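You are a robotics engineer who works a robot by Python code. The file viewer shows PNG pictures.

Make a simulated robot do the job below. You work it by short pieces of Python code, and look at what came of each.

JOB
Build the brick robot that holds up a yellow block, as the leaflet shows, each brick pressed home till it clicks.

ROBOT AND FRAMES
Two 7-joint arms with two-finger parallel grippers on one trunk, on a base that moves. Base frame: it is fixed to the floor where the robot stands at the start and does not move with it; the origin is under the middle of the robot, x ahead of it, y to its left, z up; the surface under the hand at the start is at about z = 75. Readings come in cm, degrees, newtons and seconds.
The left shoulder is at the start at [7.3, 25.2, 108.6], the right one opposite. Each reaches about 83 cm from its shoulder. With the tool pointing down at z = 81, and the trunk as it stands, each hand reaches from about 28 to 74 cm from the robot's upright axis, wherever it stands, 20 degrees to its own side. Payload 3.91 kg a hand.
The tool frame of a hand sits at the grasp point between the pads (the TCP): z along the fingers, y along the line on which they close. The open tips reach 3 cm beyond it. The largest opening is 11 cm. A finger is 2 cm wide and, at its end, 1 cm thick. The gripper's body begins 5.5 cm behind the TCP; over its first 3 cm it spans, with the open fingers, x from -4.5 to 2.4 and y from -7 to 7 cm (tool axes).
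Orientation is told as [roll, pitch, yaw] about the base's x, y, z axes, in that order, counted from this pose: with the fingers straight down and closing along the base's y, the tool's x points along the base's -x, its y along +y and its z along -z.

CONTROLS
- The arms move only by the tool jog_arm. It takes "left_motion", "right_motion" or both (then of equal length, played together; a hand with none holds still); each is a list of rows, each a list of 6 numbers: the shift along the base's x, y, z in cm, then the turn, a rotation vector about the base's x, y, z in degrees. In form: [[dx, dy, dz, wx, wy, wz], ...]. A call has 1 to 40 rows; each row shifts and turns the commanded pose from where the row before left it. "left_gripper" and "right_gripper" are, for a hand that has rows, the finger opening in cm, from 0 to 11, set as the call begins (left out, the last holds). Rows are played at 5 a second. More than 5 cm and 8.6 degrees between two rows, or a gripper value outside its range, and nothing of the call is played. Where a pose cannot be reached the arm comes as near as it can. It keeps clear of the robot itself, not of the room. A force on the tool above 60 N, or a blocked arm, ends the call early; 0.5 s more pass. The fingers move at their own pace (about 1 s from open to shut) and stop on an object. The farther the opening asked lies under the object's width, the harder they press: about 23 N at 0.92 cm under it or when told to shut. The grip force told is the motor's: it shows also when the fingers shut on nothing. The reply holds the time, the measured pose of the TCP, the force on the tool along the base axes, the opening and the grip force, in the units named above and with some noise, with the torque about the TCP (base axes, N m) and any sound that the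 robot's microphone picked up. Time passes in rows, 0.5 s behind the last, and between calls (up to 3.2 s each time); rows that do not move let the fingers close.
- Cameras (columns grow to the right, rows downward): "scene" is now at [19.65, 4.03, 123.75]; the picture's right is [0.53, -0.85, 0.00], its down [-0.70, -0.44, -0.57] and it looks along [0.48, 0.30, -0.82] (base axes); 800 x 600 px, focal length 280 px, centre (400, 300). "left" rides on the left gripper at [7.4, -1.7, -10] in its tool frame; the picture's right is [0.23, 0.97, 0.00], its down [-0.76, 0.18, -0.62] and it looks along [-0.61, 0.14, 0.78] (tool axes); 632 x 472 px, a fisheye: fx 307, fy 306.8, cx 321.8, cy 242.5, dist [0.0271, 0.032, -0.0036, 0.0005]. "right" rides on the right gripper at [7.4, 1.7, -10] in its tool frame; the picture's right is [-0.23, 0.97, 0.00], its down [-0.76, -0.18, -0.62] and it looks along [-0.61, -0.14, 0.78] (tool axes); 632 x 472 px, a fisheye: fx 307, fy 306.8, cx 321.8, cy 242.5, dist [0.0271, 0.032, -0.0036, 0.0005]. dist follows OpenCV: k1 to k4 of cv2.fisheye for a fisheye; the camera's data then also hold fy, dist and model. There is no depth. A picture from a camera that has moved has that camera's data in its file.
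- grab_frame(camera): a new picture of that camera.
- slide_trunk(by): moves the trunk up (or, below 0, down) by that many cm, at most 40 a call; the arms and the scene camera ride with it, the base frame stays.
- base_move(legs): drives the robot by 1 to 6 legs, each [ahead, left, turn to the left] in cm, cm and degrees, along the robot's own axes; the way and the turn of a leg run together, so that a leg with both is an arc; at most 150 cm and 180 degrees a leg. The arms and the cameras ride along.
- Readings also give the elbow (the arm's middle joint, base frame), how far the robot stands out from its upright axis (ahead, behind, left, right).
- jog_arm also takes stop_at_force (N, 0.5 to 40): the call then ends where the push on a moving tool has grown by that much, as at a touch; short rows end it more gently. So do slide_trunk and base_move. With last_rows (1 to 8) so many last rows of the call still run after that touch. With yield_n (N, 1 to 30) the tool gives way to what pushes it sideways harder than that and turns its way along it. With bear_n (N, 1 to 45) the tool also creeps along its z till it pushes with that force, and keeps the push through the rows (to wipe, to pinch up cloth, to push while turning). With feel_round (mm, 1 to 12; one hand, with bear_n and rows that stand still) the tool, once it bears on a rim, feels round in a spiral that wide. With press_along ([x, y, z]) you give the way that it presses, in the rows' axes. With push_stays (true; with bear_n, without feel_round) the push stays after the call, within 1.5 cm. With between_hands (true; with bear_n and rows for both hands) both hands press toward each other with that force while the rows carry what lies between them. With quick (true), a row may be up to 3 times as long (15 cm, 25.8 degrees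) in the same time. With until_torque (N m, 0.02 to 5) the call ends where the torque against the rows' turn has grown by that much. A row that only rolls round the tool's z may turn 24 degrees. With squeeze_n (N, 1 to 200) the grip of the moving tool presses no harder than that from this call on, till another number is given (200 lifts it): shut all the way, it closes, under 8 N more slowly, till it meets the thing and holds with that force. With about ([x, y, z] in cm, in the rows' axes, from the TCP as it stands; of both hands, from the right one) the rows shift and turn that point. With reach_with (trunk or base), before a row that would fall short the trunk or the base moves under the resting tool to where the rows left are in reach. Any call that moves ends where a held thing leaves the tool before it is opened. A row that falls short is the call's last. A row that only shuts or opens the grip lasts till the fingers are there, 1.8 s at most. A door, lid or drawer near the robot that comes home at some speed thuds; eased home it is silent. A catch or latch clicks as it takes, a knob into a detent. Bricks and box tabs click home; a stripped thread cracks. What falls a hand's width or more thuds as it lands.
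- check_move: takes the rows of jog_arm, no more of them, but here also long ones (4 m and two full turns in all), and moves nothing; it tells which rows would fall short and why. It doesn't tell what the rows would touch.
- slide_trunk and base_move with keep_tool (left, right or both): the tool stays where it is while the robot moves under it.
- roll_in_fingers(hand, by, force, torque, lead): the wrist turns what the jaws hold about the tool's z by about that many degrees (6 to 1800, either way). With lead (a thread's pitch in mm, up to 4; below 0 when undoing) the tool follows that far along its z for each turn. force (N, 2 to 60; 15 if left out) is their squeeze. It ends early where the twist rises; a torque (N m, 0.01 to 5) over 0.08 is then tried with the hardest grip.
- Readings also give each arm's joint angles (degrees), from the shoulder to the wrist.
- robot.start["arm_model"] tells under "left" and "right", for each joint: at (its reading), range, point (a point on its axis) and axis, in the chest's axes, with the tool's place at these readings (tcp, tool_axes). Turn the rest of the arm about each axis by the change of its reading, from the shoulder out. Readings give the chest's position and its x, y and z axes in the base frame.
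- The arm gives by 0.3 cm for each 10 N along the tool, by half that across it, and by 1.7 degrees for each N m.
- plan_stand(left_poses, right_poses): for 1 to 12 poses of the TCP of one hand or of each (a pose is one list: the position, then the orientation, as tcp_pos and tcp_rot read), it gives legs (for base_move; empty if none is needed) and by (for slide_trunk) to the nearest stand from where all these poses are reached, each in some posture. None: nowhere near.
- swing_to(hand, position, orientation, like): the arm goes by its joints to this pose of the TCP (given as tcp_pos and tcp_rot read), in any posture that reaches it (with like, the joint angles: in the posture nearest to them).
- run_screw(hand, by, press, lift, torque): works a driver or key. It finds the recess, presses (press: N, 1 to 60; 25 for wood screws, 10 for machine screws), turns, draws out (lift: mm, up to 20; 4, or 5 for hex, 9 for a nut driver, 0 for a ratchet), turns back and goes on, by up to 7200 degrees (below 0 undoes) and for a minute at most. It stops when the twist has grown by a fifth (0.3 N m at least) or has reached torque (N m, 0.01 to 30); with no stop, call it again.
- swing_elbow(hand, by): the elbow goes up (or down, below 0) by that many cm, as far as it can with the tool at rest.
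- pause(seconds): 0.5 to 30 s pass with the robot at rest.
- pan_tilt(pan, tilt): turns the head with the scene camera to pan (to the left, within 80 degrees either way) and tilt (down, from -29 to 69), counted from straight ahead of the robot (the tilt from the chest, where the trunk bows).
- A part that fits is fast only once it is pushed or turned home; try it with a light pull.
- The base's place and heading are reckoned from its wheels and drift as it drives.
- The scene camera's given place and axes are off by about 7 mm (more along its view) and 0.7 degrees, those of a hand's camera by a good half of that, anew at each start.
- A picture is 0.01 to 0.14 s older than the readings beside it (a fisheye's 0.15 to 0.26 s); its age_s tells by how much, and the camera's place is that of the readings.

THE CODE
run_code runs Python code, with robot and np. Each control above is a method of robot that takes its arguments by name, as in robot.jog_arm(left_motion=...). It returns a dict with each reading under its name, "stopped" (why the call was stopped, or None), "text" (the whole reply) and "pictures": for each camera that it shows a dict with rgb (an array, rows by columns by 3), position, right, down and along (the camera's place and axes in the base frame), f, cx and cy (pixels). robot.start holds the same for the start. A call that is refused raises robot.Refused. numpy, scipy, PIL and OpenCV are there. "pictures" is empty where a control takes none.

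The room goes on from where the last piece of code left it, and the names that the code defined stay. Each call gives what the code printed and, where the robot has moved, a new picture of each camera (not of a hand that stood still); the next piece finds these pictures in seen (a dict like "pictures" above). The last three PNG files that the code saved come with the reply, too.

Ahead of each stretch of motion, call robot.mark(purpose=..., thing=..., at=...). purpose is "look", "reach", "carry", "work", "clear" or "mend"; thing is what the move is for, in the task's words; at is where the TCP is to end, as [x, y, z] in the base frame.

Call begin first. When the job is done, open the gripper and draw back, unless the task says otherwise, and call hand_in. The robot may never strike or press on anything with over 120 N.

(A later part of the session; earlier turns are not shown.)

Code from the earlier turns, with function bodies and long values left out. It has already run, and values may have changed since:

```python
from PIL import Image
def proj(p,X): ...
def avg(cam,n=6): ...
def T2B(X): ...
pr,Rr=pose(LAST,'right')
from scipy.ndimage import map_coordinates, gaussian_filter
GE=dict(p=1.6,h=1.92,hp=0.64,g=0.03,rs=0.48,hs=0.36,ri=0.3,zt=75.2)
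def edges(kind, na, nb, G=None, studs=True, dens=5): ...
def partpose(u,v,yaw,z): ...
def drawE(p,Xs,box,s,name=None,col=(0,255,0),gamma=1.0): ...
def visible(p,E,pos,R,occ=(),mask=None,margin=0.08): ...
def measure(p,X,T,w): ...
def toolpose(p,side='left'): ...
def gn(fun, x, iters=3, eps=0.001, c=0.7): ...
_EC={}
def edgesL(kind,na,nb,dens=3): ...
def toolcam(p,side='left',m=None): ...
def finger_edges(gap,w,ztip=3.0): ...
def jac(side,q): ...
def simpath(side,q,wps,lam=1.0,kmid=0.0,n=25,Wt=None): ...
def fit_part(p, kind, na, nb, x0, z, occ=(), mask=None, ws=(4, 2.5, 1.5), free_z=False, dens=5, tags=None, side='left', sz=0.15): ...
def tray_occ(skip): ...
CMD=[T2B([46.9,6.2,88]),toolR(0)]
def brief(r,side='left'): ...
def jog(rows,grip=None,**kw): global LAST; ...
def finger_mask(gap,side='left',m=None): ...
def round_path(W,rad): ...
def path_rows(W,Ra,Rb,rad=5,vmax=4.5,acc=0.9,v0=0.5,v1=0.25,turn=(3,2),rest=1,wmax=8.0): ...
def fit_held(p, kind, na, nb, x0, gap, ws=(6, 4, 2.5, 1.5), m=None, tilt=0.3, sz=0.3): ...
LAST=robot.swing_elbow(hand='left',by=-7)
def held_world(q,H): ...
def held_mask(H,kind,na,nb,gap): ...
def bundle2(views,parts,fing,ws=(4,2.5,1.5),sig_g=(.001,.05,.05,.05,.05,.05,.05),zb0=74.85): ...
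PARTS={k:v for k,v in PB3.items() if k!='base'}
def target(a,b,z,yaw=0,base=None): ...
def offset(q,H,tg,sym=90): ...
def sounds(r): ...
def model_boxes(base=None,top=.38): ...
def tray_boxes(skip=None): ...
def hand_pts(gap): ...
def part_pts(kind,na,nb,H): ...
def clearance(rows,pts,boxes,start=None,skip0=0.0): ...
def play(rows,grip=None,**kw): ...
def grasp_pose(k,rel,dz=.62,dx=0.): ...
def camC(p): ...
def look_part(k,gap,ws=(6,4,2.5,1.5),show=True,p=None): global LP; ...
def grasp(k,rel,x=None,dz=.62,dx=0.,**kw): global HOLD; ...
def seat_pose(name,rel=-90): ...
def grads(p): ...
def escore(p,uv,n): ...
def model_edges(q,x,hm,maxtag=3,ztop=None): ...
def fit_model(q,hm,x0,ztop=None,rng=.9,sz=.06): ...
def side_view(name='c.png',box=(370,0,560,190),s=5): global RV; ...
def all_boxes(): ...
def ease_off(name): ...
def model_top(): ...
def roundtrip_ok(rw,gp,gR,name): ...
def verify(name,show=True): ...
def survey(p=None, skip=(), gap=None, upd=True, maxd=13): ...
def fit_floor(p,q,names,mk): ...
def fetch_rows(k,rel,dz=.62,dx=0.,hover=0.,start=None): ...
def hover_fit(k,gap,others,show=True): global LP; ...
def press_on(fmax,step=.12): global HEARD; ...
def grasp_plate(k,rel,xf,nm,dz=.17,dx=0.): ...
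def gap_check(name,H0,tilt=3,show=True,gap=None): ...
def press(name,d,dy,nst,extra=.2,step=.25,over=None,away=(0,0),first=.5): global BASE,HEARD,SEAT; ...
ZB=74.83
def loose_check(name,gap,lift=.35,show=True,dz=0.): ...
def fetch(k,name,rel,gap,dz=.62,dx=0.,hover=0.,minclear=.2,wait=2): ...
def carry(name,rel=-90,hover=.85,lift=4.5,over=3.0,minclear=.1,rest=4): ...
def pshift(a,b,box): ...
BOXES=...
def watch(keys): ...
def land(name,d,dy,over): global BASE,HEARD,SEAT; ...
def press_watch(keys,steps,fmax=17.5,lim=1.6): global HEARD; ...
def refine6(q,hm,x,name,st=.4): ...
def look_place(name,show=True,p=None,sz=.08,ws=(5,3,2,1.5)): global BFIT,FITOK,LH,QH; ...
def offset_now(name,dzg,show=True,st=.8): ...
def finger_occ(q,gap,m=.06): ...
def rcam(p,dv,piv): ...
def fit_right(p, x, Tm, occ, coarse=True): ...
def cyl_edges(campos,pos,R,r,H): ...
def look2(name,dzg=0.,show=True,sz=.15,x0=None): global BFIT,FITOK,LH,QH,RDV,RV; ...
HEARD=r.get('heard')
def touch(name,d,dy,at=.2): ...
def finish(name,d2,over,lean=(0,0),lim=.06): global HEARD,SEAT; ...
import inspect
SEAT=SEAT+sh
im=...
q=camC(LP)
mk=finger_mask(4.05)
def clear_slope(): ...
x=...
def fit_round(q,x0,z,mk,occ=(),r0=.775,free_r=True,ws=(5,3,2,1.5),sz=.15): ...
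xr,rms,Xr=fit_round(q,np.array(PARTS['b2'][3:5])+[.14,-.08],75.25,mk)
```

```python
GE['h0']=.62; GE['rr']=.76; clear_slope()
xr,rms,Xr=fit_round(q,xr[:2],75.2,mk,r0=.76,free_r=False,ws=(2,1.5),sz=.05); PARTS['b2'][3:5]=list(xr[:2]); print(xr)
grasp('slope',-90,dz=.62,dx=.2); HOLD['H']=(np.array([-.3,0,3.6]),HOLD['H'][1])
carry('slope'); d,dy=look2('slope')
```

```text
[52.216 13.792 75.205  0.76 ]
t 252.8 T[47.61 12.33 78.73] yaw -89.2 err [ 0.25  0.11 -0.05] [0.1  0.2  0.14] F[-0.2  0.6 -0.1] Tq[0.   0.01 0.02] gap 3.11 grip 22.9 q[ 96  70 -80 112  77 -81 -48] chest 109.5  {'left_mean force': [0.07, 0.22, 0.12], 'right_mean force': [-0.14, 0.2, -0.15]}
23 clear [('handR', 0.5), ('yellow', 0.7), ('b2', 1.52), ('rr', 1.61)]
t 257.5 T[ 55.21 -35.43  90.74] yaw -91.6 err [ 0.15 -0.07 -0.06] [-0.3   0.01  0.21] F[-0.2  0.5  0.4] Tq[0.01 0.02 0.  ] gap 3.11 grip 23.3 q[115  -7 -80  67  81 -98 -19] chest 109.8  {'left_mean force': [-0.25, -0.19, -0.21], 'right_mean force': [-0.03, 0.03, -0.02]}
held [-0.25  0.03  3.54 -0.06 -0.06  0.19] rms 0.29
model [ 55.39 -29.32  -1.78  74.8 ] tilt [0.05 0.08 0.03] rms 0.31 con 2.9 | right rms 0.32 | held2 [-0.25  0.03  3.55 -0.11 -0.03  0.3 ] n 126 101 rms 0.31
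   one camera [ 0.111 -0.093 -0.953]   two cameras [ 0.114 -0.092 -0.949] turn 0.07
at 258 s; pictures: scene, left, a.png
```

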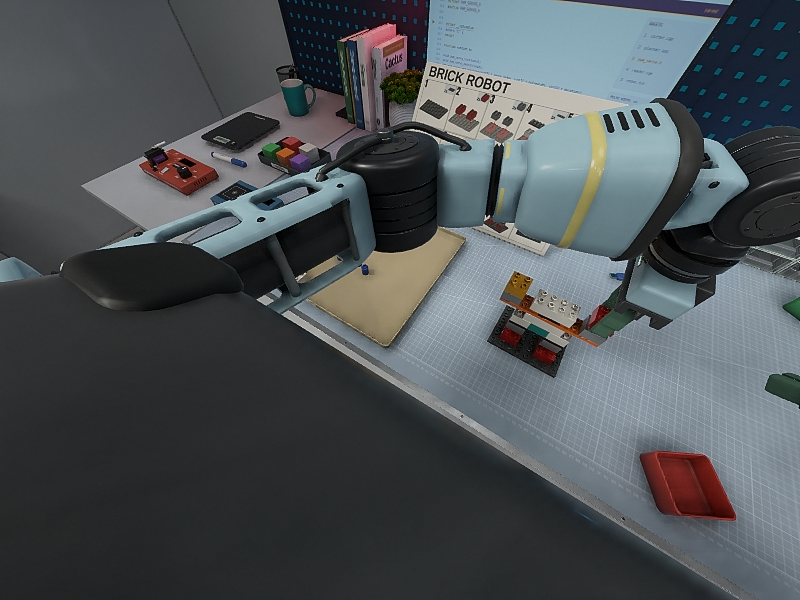

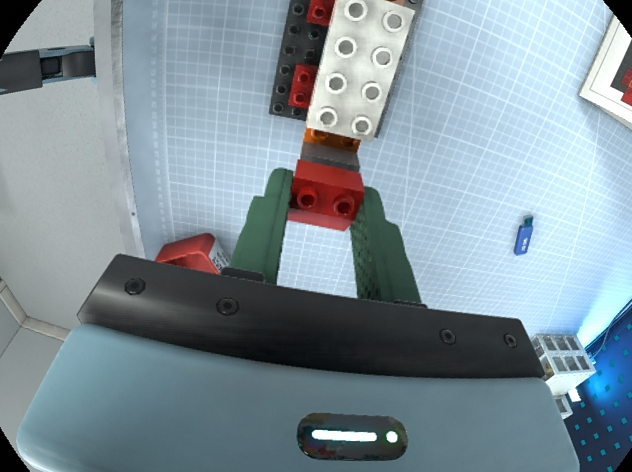

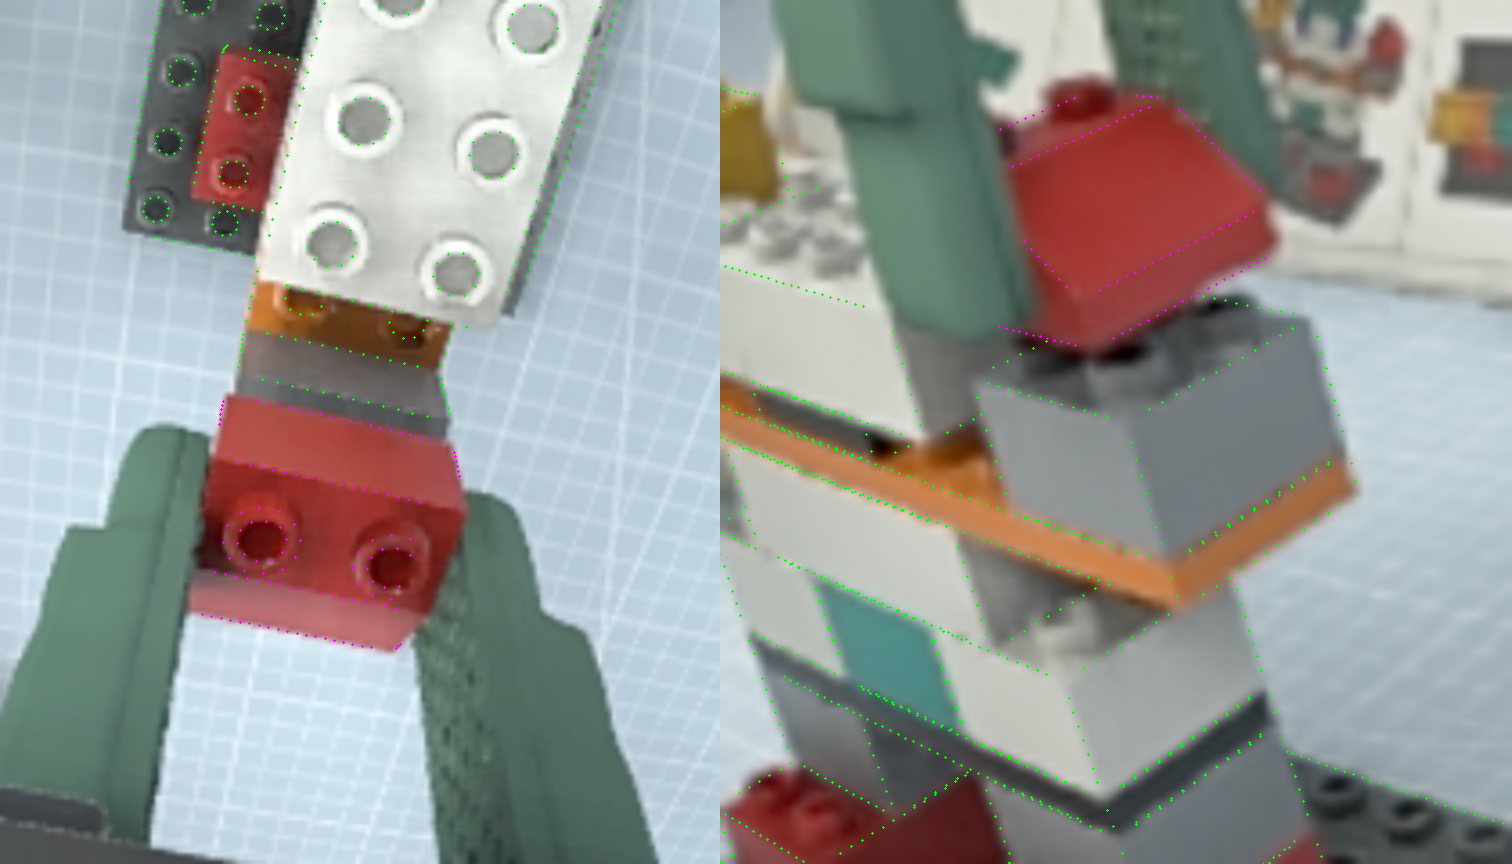

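```python
R_REF=RV
d2,dy2,fz=touch('slope',d,dy); w=watch(['armL','footR','footL'])
if np.hypot(*d2[:2])<.05 and d2[2]>-.39:
    finish('slope',d2,.55,lean=(0,.035)); w=watch(['armL','footR','footL']); print(HEARD); look2('slope',SEAT[2]-CMD[0][2])
```

```text
t 258.8 T[ 55.45 -35.42  90.26] yaw -91.6 err [0.27 0.04 0.21] [-0.4  -0.09  0.14] F[-0.5 -0.6  4.2] Tq[-0.05 -0.03  0.02] gap 3.11 grip 22.6 q[116  -7 -82  67  82 -96 -19] chest 109.8  {'left_mean force': [1.08, -1.1, 3.21], 'right_mean force': [-0.14, -0.04, 0.15]}
held [-0.25  0.03  3.55 -0.06 -0.08  0.23] rms 0.27
model [ 55.42 -29.33  -1.99  74.85] tilt [ 0.01  0.1  -0.03] rms 0.31 con 3.0 | right rms 0.32 | held2 [-0.25  0.03  3.54 -0.1  -0.05  0.32] n 126 102 rms 0.24
   one camera [ 0.002  0.002 -0.318]   two cameras [ 0.006 -0.001 -0.322] turn 0.01
   watch {'armL': [0.24, 0.04], 'footR': [0.46, 0.06], 'footL': [0.33, 0.05]} mat [-0.02 -0.05]
t 260.1 T[ 55.33 -35.46  89.83] yaw -91.6 err [ 0.15 -0.04  0.53] [-0.5   0.11  0.14] F[-2.   0.6 11. ] Tq[0.01 0.08 0.  ] gap 3.11 grip 23.3 q[115  -7 -82  66  82 -96 -20] chest 109.6  {'left_mean force': [-1.2, -0.97, 11.6], 'right_mean force': [-0.14, -0.17, -0.27]}
   watch {'armL': [0.0, 0.0], 'footR': [0.32, 0.17], 'footL': [0.19, 0.12]} mat [-0.5   0.12]
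None
held [-0.27  0.03  3.56 -0.08 -0.11  0.19] rms 0.27
model [ 55.4  -29.28  -1.96  74.84] tilt [0.18 0.08 0.09] rms 0.43 con 3.0 | right rms 0.32 | held2 [-0.25  0.03  3.54 -0.08 -0.05  0.26] n 126 98 rms 0.24
   one camera [-0.008  0.033  0.046]   two cameras [-0.005  0.016  0.018] turn 0.11
at 260 s; pictures: scene, left, a.png
```

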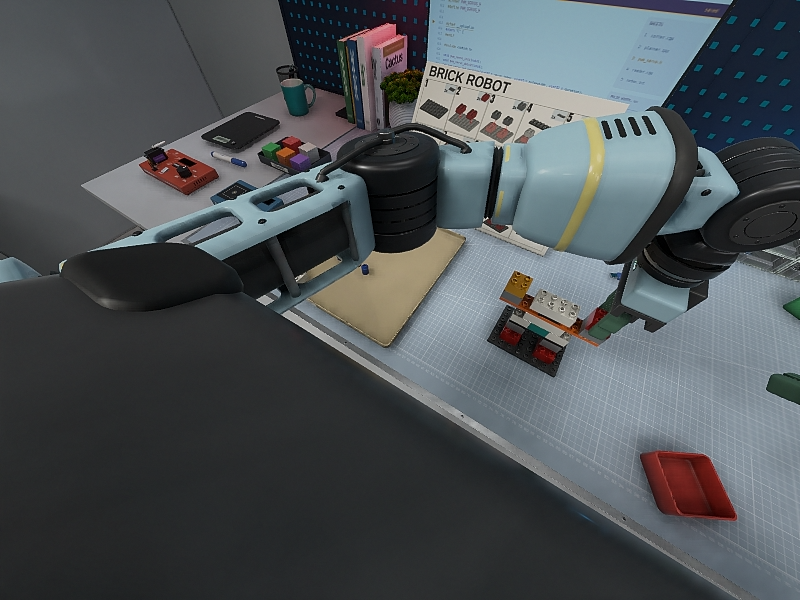

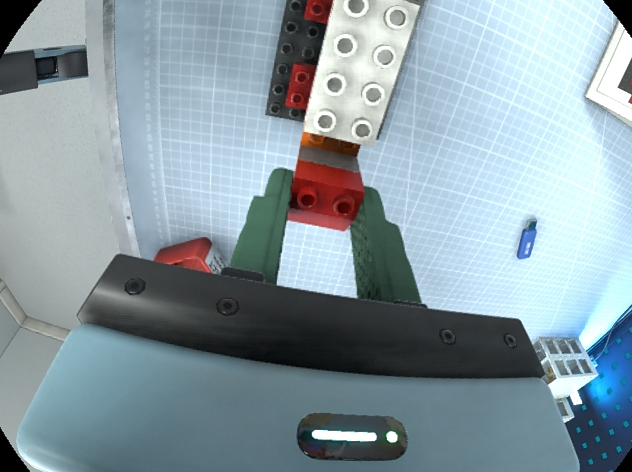

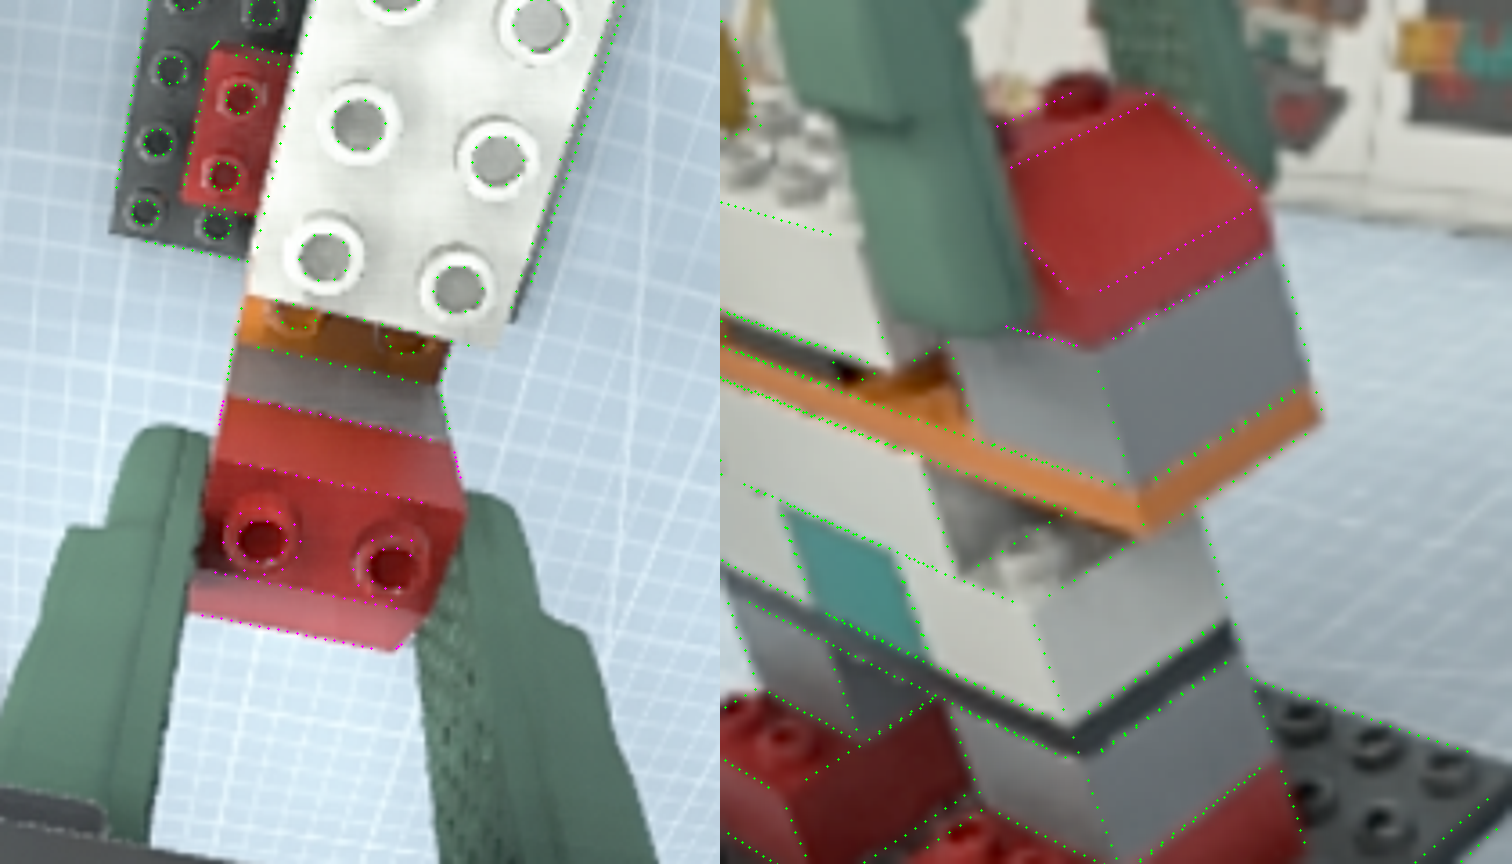

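```python
print(LAST['text'][-400:])
press_watch(['armL','footR','footL'],[.08,.08],fmax=15.0); print(HEARD); look2('slope',SEAT[2]-CMD[0][2])
```

```text
6, 38.0, -151.6]
right_elbow: [49.65, -69.17, 110.77]
left joints allow a turn about the tool's z of: [150.0, -190.0]
trunk travel left (down, up): [-35.0, 16.4]
robot x, y, heading: [13.19, -22.13, 24.0]
stands out: [57.4, 30.7, 31.4, 64.9]
chest position: [18.41, -19.8, 109.6]
chest axes: [[0.7851, 0.3513, -0.51], [-0.4085, 0.9128, -0.0001], [0.4655, 0.2084, 0.8602]]
head pan, tilt: [32.0, 55.5]
t 260.8 T[ 55.33 -35.46  89.83] yaw -91.6 err [ 0.15 -0.04  0.61] [-0.3   0.01  0.14] F[-1.   0.1 12.7] Tq[0.02 0.04 0.01] gap 3.11 grip 23.4 q[115  -7 -82  66  82 -96 -20] chest 109.6  {'left_mean force': [-1.24, -1.04, 12.11], 'right_mean force': [0.08, -0.3, 0.25]}
   watch {'armL': [-0.05, -0.03], 'footR': [0.35, 0.19], 'footL': [0.21, 0.05]} mat [-0.51  0.06]
t 261.5 T[ 55.33 -35.46  89.82] yaw -91.6 err [ 0.15 -0.04  0.68] [-0.3   0.01  0.14] F[-2.  -0.2 13.7] Tq[0.07 0.09 0.03] gap 3.11 grip 23.1 q[115  -7 -82  66  82 -96 -20] chest 109.6  {'left_mean force': [-1.07, -0.41, 14.03], 'right_mean force': [-0.12, 0.31, -0.02]}
   watch {'armL': [-0.07, -0.02], 'footR': [0.26, 0.2], 'footL': [0.23, 0.09]} mat [-0.55  0.02]
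None
held [-0.27  0.03  3.56 -0.08 -0.11  0.23] rms 0.27
model [ 55.4  -29.28  -1.95  74.84] tilt [0.17 0.06 0.08] rms 0.44 con 3.0 | right rms 0.32 | held2 [-0.25  0.03  3.53 -0.1  -0.04  0.3 ] n 126 99 rms 0.28
   one camera [-0.009  0.033  0.052]   two cameras [-0.004  0.012  0.016] turn 0.15
at 262 s; pictures: scene, a.png
```

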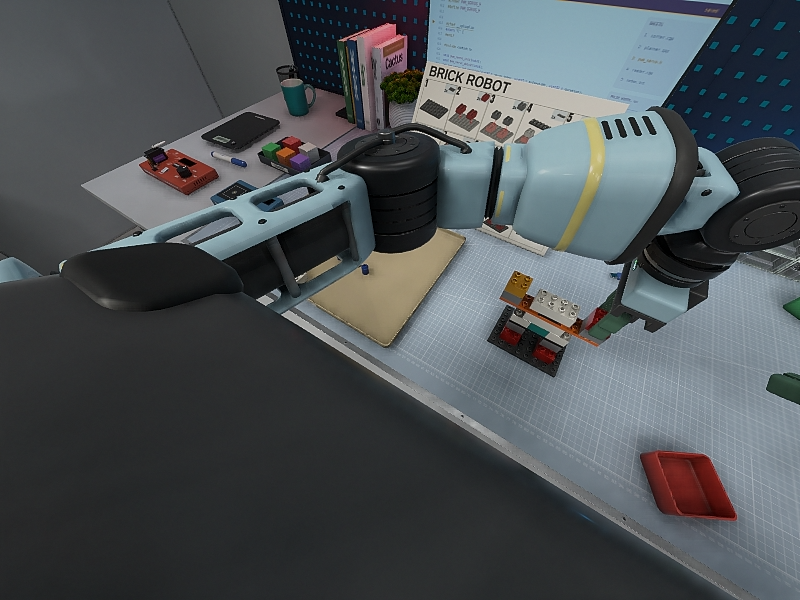

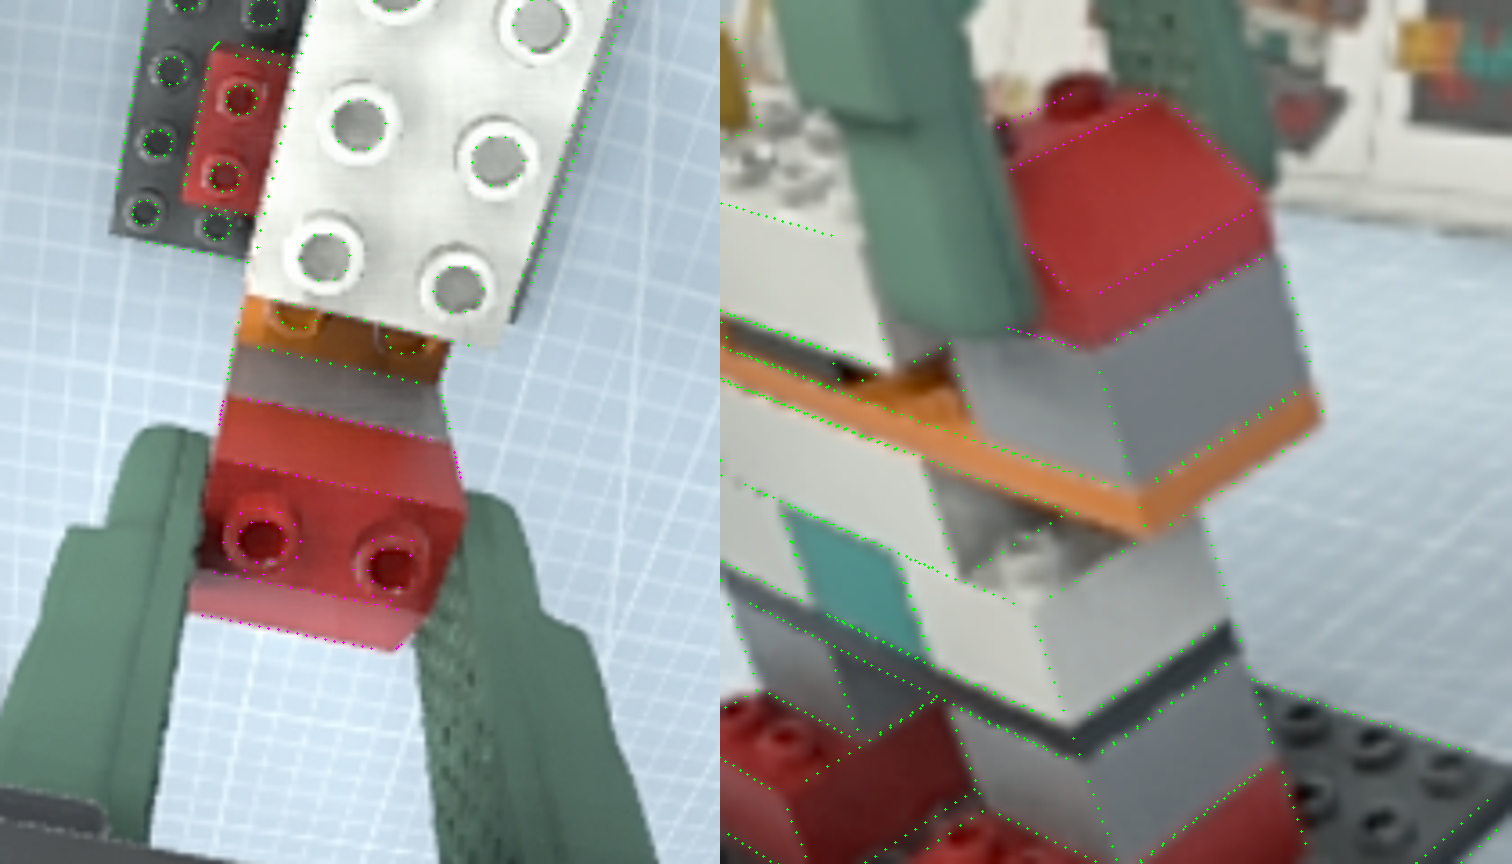

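```python
g=robot.grab_frame(camera='left'); print(g.keys()); print(g['text'][:600])
A=avg('left',16); B_=avg('right',16)
gam=lambda p:Image.fromarray(np.clip(255*(p['rgb']/255.)**.7,0,255).astype(np.uint8))
gam(A).crop((285,115,385,205)).resize((1000,900),Image.BICUBIC).save('a.png')
gam(B_).crop((385,70,475,170)).rotate(180).resize((990,1100),Image.BICUBIC).save('b.png')
```

```text
dict_keys(['stopped', 'text', 'taken', 'pictures'])
taken
at 262 s; pictures: a.png, b.png
```

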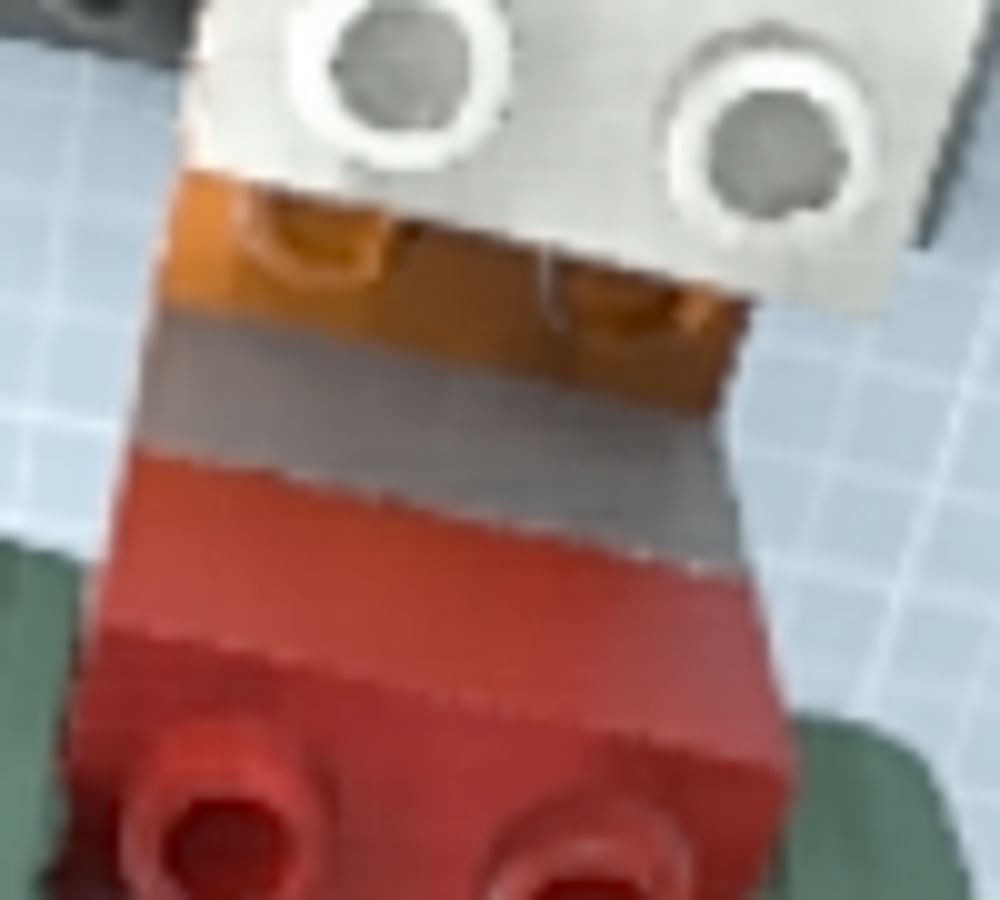

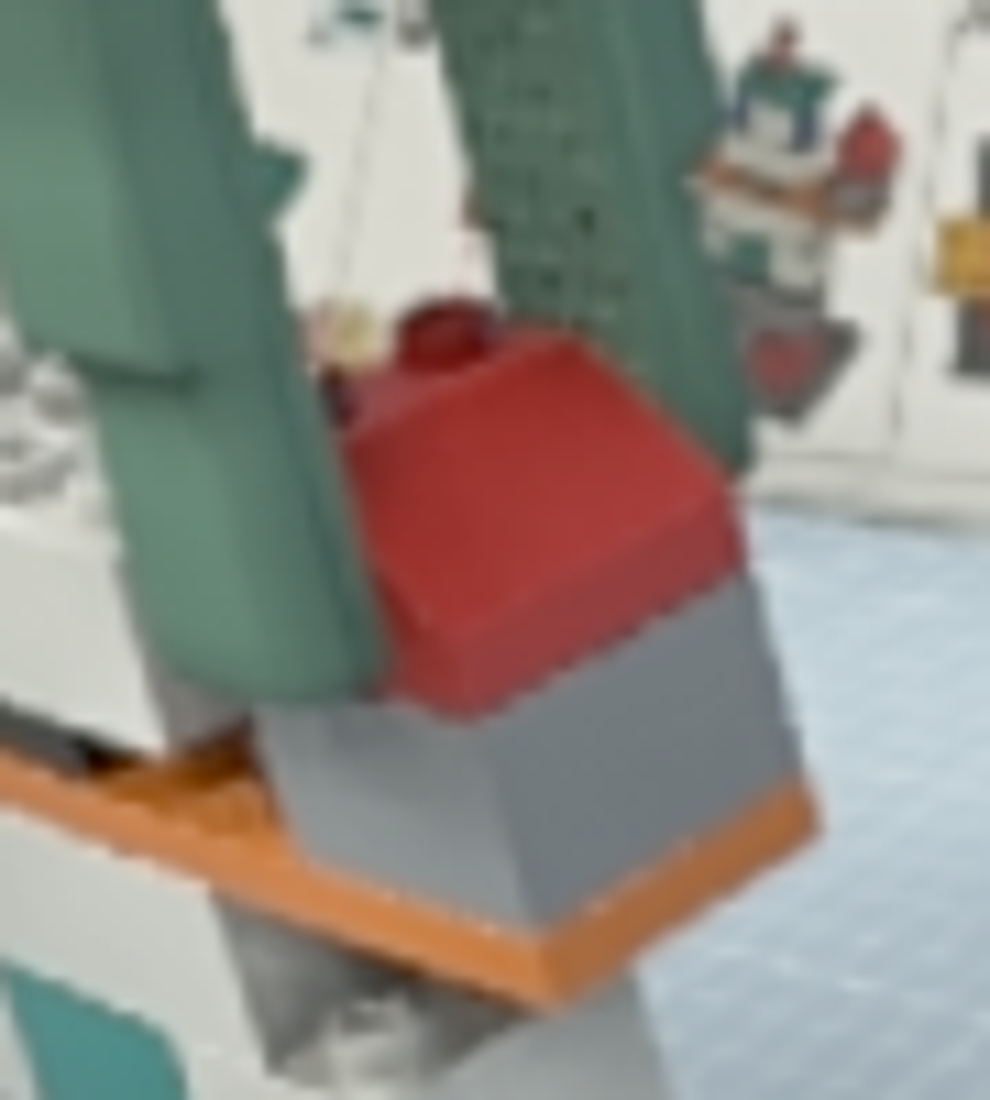

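```python
import matplotlib
from scipy.ndimage import map_coordinates
def face_profile(p,qr,b_face,zs,x,arange=(-1.1,1.1)):
    pos,R=target(0,0,0,base=x); pos=pos+[0,0,x[3]-ZB]
    P=np.array([[[a,b_face,z] for a in np.linspace(*arange,25)] for z in zs]).reshape(-1,3)@R.T+pos
    uv=proj(qr,P); return np.stack([map_coordinates(p['rgb'][...,c].astype(float),[uv[:,1],uv[:,0]],order=3) for c in range(3)],-1).reshape(len(zs),25,3).mean(1)
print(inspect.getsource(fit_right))
x=BFIT; qr,_,rmsr,_=fit_right(B_,x,lambda P:P,[]); zs=np.arange(8.8,12.5,.04)
pr=face_profile(B_,qr,-7.975,zs,x); pr0=face_profile(R_REF,qr,-7.975,zs,x)
for z,a,b in zip(zs,pr,pr0):
    if 9.3<z<9.9 or 11.15<z<12.35: print('%.2f'%z,a.round(0),'Y %.0f'%(a@[.299,.587,.114]),'| hover',b.round(0),'Y %.0f'%(b@[.299,.587,.114]))
```

```text
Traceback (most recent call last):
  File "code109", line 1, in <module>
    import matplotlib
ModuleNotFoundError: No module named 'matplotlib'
at 262 s; pictures: none, as the robot has not moved
```

```python
from scipy.ndimage import map_coordinates
def face_profile(p,qr,b_face,zs,x,arange=(-1.1,1.1)):
    pos,R=target(0,0,0,base=x); pos=pos+[0,0,x[3]-ZB]
    P=np.array([[[a,b_face,z] for a in np.linspace(*arange,25)] for z in zs]).reshape(-1,3)@R.T+pos
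    uv=proj(qr,P); return np.stack([map_coordinates(p['rgb'][...,c].astype(float),[uv[:,1],uv[:,0]],order=3) for c in range(3)],-1).reshape(len(zs),25,3).mean(1)
x=BFIT; qr,_,rmsr,_=fit_right(B_,x,lambda P:P,[]); zs=np.arange(8.8,12.5,.04)
pr=face_profile(B_,qr,-7.975,zs,x); pr0=face_profile(R_REF,qr,-7.975,zs,x)
for z,a,b in zip(zs,pr,pr0):
    if 9.3<z<9.9 or 11.15<z<12.35: print('%.2f'%z,a.round(0),'Y %.0f'%(a@[.299,.587,.114]),'| hover',b.round(0),'Y %.0f'%(b@[.299,.587,.114]))
```

```text
9.32 [137.  72.  36.] Y 88 | hover [138.  73.  36.] Y 88
9.36 [136.  73.  37.] Y 88 | hover [138.  74.  36.] Y 89
9.40 [134.  73.  40.] Y 88 | hover [137.  74.  38.] Y 89
9.44 [132.  75.  45.] Y 88 | hover [135.  75.  40.] Y 89
9.48 [129.  77.  51.] Y 90 | hover [132.  75.  44.] Y 88
9.52 [124.  80.  58.] Y 91 | hover [125.  74.  47.] Y 86
9.56 [118.  82.  66.] Y 91 | hover [116.  73.  50.] Y 83
9.60 [110.  83.  72.] Y 90 | hover [106.  71.  54.] Y 80
9.64 [101.  83.  77.] Y 88 | hover [97. 72. 60.] Y 78
9.68 [94. 84. 81.] Y 86 | hover [91. 75. 68.] Y 79
9.72 [88. 84. 85.] Y 85 | hover [88. 80. 77.] Y 82
9.76 [84. 85. 88.] Y 85 | hover [86. 84. 84.] Y 85
9.80 [82. 86. 90.] Y 85 | hover [84. 87. 89.] Y 86
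9.84 [81. 87. 91.] Y 86 | hover [83. 88. 92.] Y 87
9.88 [80. 88. 92.] Y 86 | hover [81. 89. 93.] Y 87
11.16 [83. 90. 95.] Y 88 | hover [83. 91. 96.] Y 89
11.20 [83. 90. 95.] Y 89 | hover [83. 92. 96.] Y 90
11.24 [83. 91. 95.] Y 89 | hover [83. 92. 96.] Y 90
11.28 [85. 91. 95.] Y 90 | hover [83. 92. 96.] Y 90
11.32 [86. 91. 95.] Y 90 | hover [84. 92. 96.] Y 90
11.36 [89. 89. 93.] Y 90 | hover [84. 92. 96.] Y 90
11.40 [91. 86. 89.] Y 88 | hover [84. 92. 96.] Y 90
11.44 [92. 79. 82.] Y 84 | hover [85. 92. 96.] Y 90
11.48 [92. 69. 71.] Y 76 | hover [84. 91. 94.] Y 89
11.52 [92. 57. 58.] Y 67 | hover [81. 87. 90.] Y 85
11.56 [93. 46. 48.] Y 61 | hover [75. 81. 83.] Y 79
11.60 [98. 40. 41.] Y 58 | hover [68. 73. 75.] Y 72
11.64 [104.  38.  39.] Y 58 | hover [63. 68. 70.] Y 66
11.68 [110.  37.  37.] Y 59 | hover [60. 65. 67.] Y 64
11.72 [114.  36.  36.] Y 59 | hover [59. 64. 66.] Y 63
11.76 [116.  35.  36.] Y 60 | hover [59. 64. 66.] Y 63
11.80 [117.  35.  36.] Y 60 | hover [60. 65. 67.] Y 64
11.84 [118.  35.  35.] Y 60 | hover [61. 66. 69.] Y 65
11.88 [118.  35.  35.] Y 60 | hover [62. 68. 70.] Y 67
11.92 [118.  35.  35.] Y 60 | hover [64. 70. 72.] Y 68
11.96 [118.  35.  35.] Y 59 | hover [65. 71. 74.] Y 70
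12.00 [118.  34.  34.] Y 59 | hover [67. 72. 75.] Y 71
12.04 [119.  34.  34.] Y 59 | hover [67. 73. 75.] Y 71
12.08 [120.  34.  34.] Y 60 | hover [66. 72. 75.] Y 70
12.12 [122.  34.  33.] Y 60 | hover [64. 70. 72.] Y 68
12.16 [125.  34.  33.] Y 61 | hover [61. 67. 69.] Y 66
12.20 [129.  35.  34.] Y 63 | hover [59. 64. 67.] Y 63
12.24 [132.  36.  34.] Y 64 | hover [58. 63. 66.] Y 62
12.28 [134.  36.  34.] Y 65 | hover [58. 63. 66.] Y 62
12.32 [136.  35.  33.] Y 65 | hover [61. 65. 68.] Y 65
at 262 s; pictures: none, as the robot has not moved
```

```python
pos,R=target(0,0,0,base=x); pos=pos+[0,0,x[3]-ZB]
def bx(a,b,z,w=9):
    c=proj(qr,pos+R@[a,b,z]); return (int(c[0]-w),int(c[1]-w),int(c[0]+w),int(c[1]+w))
pts={'armR corner':(-1.6,-8,9.3),'chestR':(-1.6,-3.2,7.2),'torR corner':(-1.6,-4.8,5.2),'teal':(-1.6,1.6,6.9),'armL corner':(-1.6,8,9.3),'yellow':(-1.6,8,12.5),'headL':(-1.6,3.2,11),'footR':(-3.2,-4.8,2.3),'footL':(-3.2,1.6,2.3)}
m=pshift(R_REF,B_,BOXES['mat']); print('mat',m)
for k,v in pts.items(): print(k,bx(*v),(pshift(R_REF,B_,bx(*v))-m).round(2))
a=gam(R_REF).crop((385,0,535,170)).rotate(180).resize((750,850),Image.BICUBIC); b=gam(B_).crop((385,0,535,170)).rotate(180).resize((750,850),Image.BICUBIC)
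im=Image.new('RGB',(1500,850)); im.paste(a,(0,0)); im.paste(b,(750,0)); im.save('a.png')
```

```text
mat [-0.557  0.027]
armR corner (416, 71, 434, 89) [ 0.38 -0.13]
chestR (441, 64, 459, 82) [0.12 0.15]
torR corner (426, 43, 444, 61) [0.18 0.08]
teal (466, 72, 484, 90) [0.06 0.12]
armL corner (498, 103, 516, 121) [0.13 0.07]
yellow (505, 127, 523, 145) [ 0.07 -0.03]
headL (483, 109, 501, 127) [-0.01 -0.  ]
footR (429, 10, 447, 28) [0.58 0.11]
footL (465, 31, 483, 49) [0.33 0.21]
at 262 s; pictures: a.png
```

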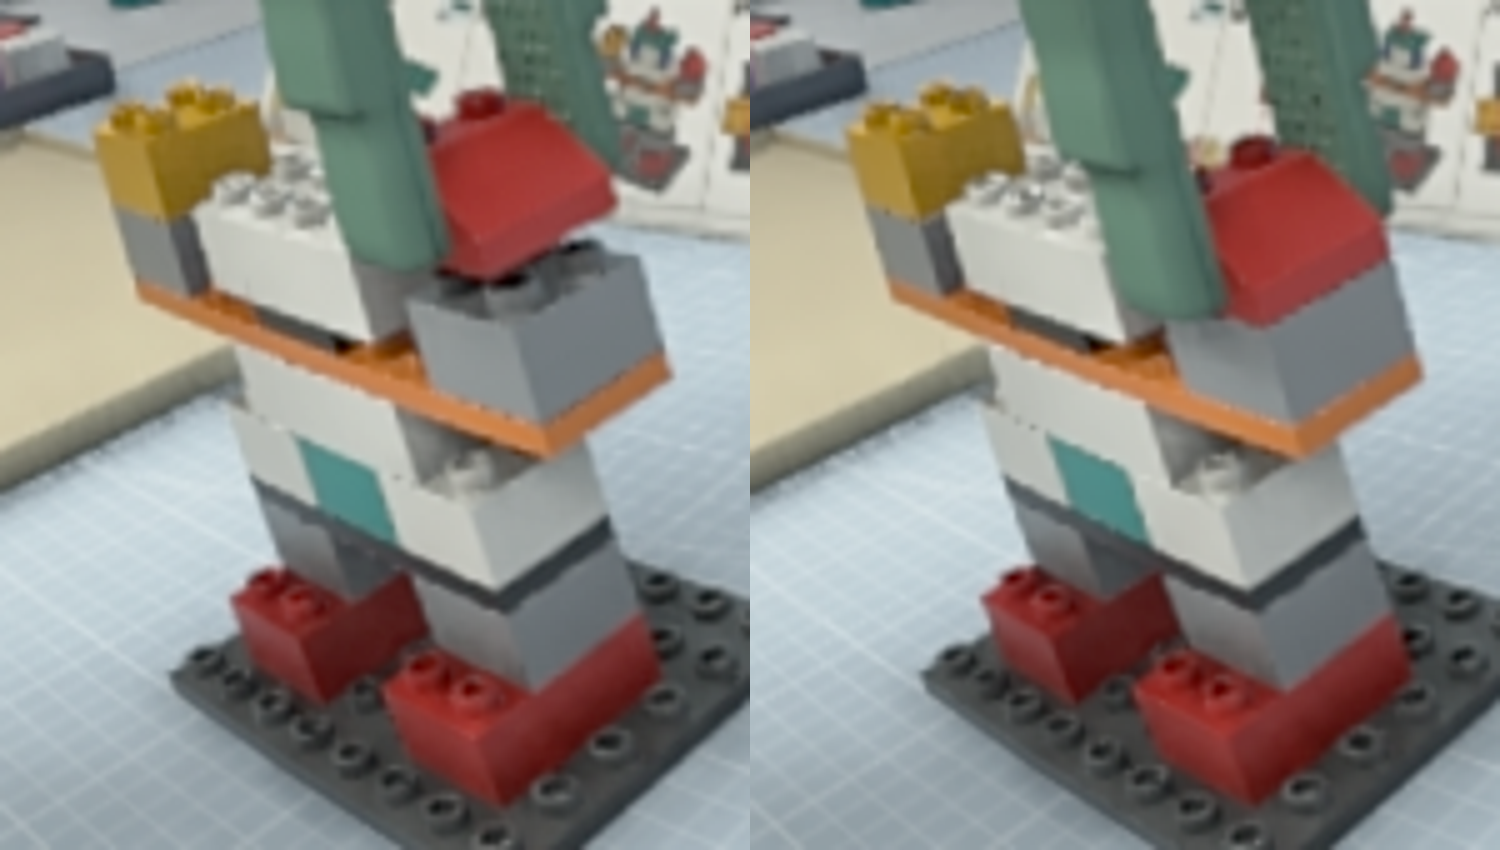

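```python
rv=T2B([.2,0,0]); sh=T2B([-.01,-.005,-.07])
r=jog([[*map(float,sh),*map(float,rv)]]+[[0.]*6]*2); HEARD=r.get('heard'); w=watch(['armL','footR','footL'])
if not HEARD and max(np.abs(v).max() for v in w.values())<1.2: press_watch(['armL','footR','footL'],[.09],fmax=17.5,lim=1.2)
print(HEARD); look2('slope',SEAT[2]-CMD[0][2])
```

```text
t 262.2 T[ 55.31 -35.49  89.81] yaw -91.6 err [ 0.14 -0.06  0.74] [-0.11 -0.2   0.14] F[-0.4 -1.4 16.4] Tq[0.06 0.14 0.03] gap 3.11 grip 23.4 q[115  -8 -82  66  81 -96 -20] chest 109.6  {'left_mean force': [0.18, -1.12, 15.6], 'right_mean force': [0.07, -0.47, 0.44], 'heard': 'click'}
   watch {'armL': [0.0, -0.03], 'footR': [0.35, 0.24], 'footL': [0.19, 0.13]} mat [-0.54  0.01]
click
held [-0.26  0.03  3.56 -0.07 -0.12  0.19] rms 0.27
model [ 55.41 -29.25  -2.01  74.83] tilt [ 0.39 -0.01  0.16] rms 0.39 con 3.0 | right rms 0.32 | held2 [-0.25  0.02  3.53 -0.08 -0.06  0.27] n 126 100 rms 0.21
   one camera [-0.005  0.024  0.041]   two cameras [-0.001  0.008  0.014] turn 0.08
at 262 s; pictures: scene, a.png
```

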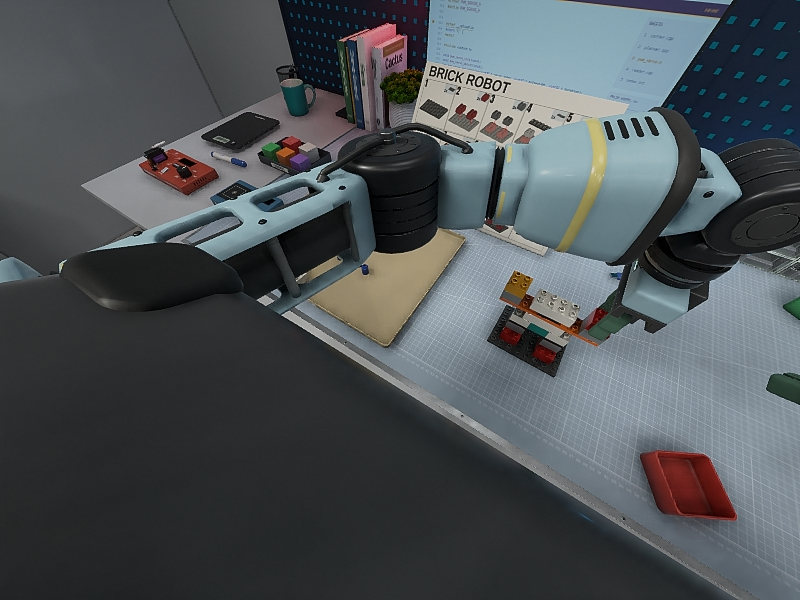

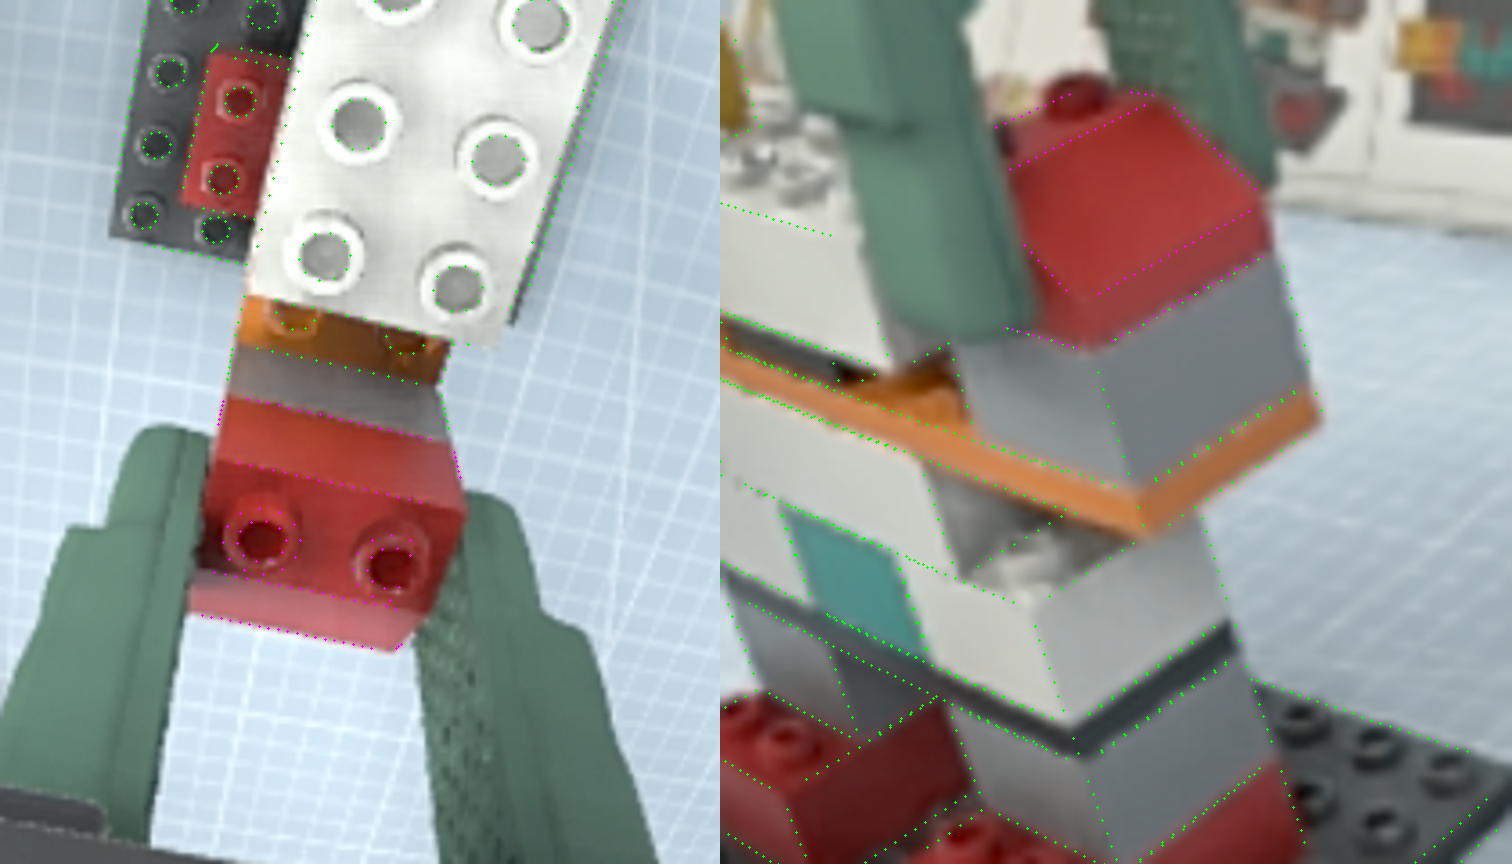

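```python
ease_off('slope'); fetch('w2','face',0,4.05,dz=.68); x,rms=look_part('w2',4.05)
xf=fit_floor(LP,camC(LP),['w2','tealp'],finger_mask(4.05)); print(xf.round(2))
```

```text
t 262.9 T[ 55.37 -35.48  89.82] yaw -91.6 err [ 0.2  -0.02 -0.06] [ 0.19 -0.21  0.14] F[-0.5 -0.3 -0.4] Tq[-0.04 -0.    0.  ] gap 3.11 grip 22.5 q[116  -8 -82  66  81 -96 -20] chest 109.6  
22 clear [('slope', 0.42), ('w2', 0.45), ('yellow', 0.98), ('handR', 0.98)] every row is in reach
t 267.9 T[42.45 17.56 78.83] yaw -3.9 err [ 0.23 -0.03 -0.01] [-0.   -0.   -0.13] F[0.3 0.9 0.5] Tq[-0.   -0.01  0.  ] gap 4.09 grip 0.0 q[ 94  83 -81 118  79 -76  32] chest 109.6  
w2 seen [42.25 17.68 -3.51] map [42.22 17.59 -3.77] rms 0.46 free z [42.31 17.69 -3.45 75.05]
floor 75.044 +- 0.035 rms 0.40 {'w2': [0.1, 0.1, 0.4], 'tealp': [-0.0, 0.08, 0.08]}
[75.04 42.32 17.69 -3.37 42.66 30.26 -3.37]
at 268 s; pictures: scene, left, a.png
```

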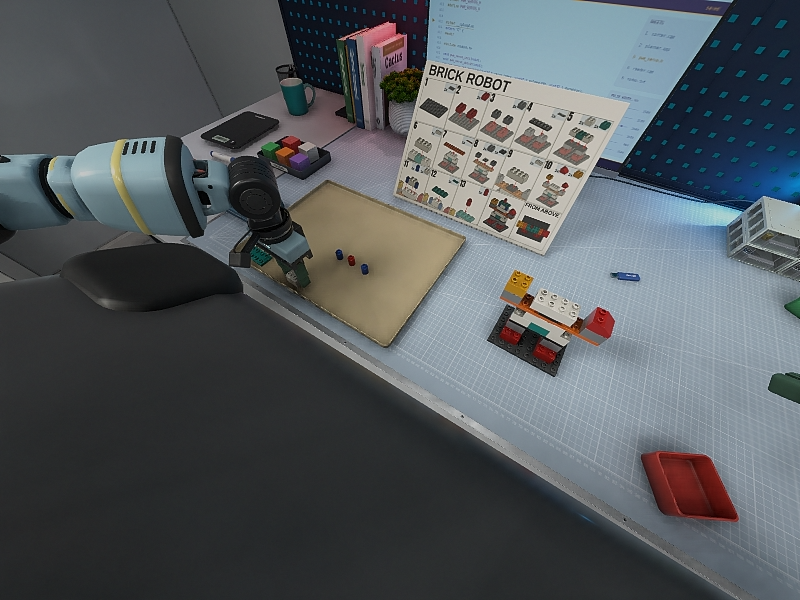

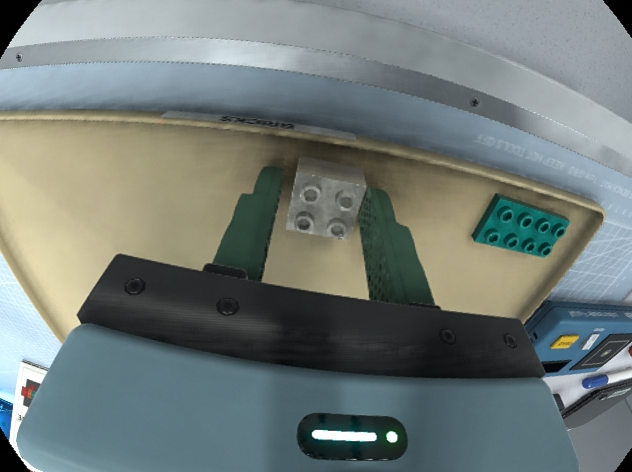

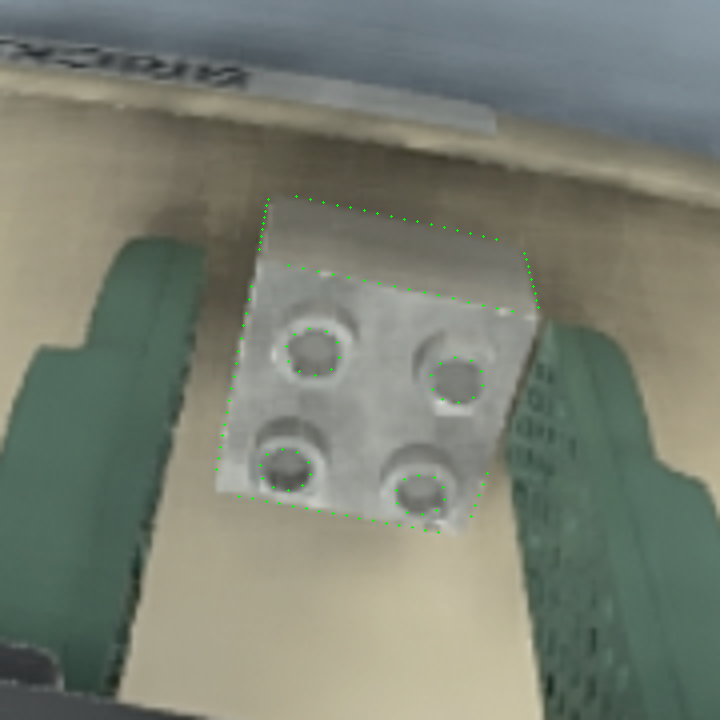

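```python
L_W2=LP; Q_W2=camC(LP); XF_W2=xf.copy()
grasp('w2',0,dz=.68); HOLD['H']=(np.array([-.08,0,3.68]),HOLD['H'][1]); carry('face'); d,dy=look2('face')
```

```text
t 268.5 T[42.45 17.56 78.83] yaw -3.9 err [ 0.23 -0.03 -0.01] [-0.   -0.   -0.13] F[-0.4 -0.2 -0.2] Tq[ 0.01 -0.    0.02] gap 3.08 grip 22.9 q[ 94  83 -81 118  79 -76  32] chest 109.6  {'left_mean force': [0.07, -0.04, -0.41], 'right_mean force': [0.19, 0.11, 0.27]}
24 clear [('head', 0.5), ('rimN', 1.12), ('yellow', 1.42), ('neck', 2.42)]
t 273.4 T[ 55.55 -29.3   91.44] yaw -91.8 err [ 0.16 -0.06 -0.08] [-0.01 -0.3  -0.02] F[ 0.3 -0.  -0.3] Tq[-0.01  0.    0.  ] gap 3.08 grip 23.1 q[116   4 -80  78  83 -98 -19] chest 109.7  {'left_mean force': [0.03, 0.18, 0.16], 'right_mean force': [-0.14, -0.04, 0.07]}
held [-0.14  0.03  3.63 -0.    0.19  0.57] rms 0.45
model [ 55.43 -29.3   -1.96  74.89] tilt [0.16 0.01 0.05] rms 0.43 con 2.6 | right rms 0.32 | held2 [-0.13  0.02  3.61  0.04  0.15  1.06] n 152 95 rms 0.43
   one camera [-0.009  0.085 -0.827]   two cameras [-0.007  0.074 -0.844] turn 0.93
at 273 s; pictures: scene, left, a.png
```

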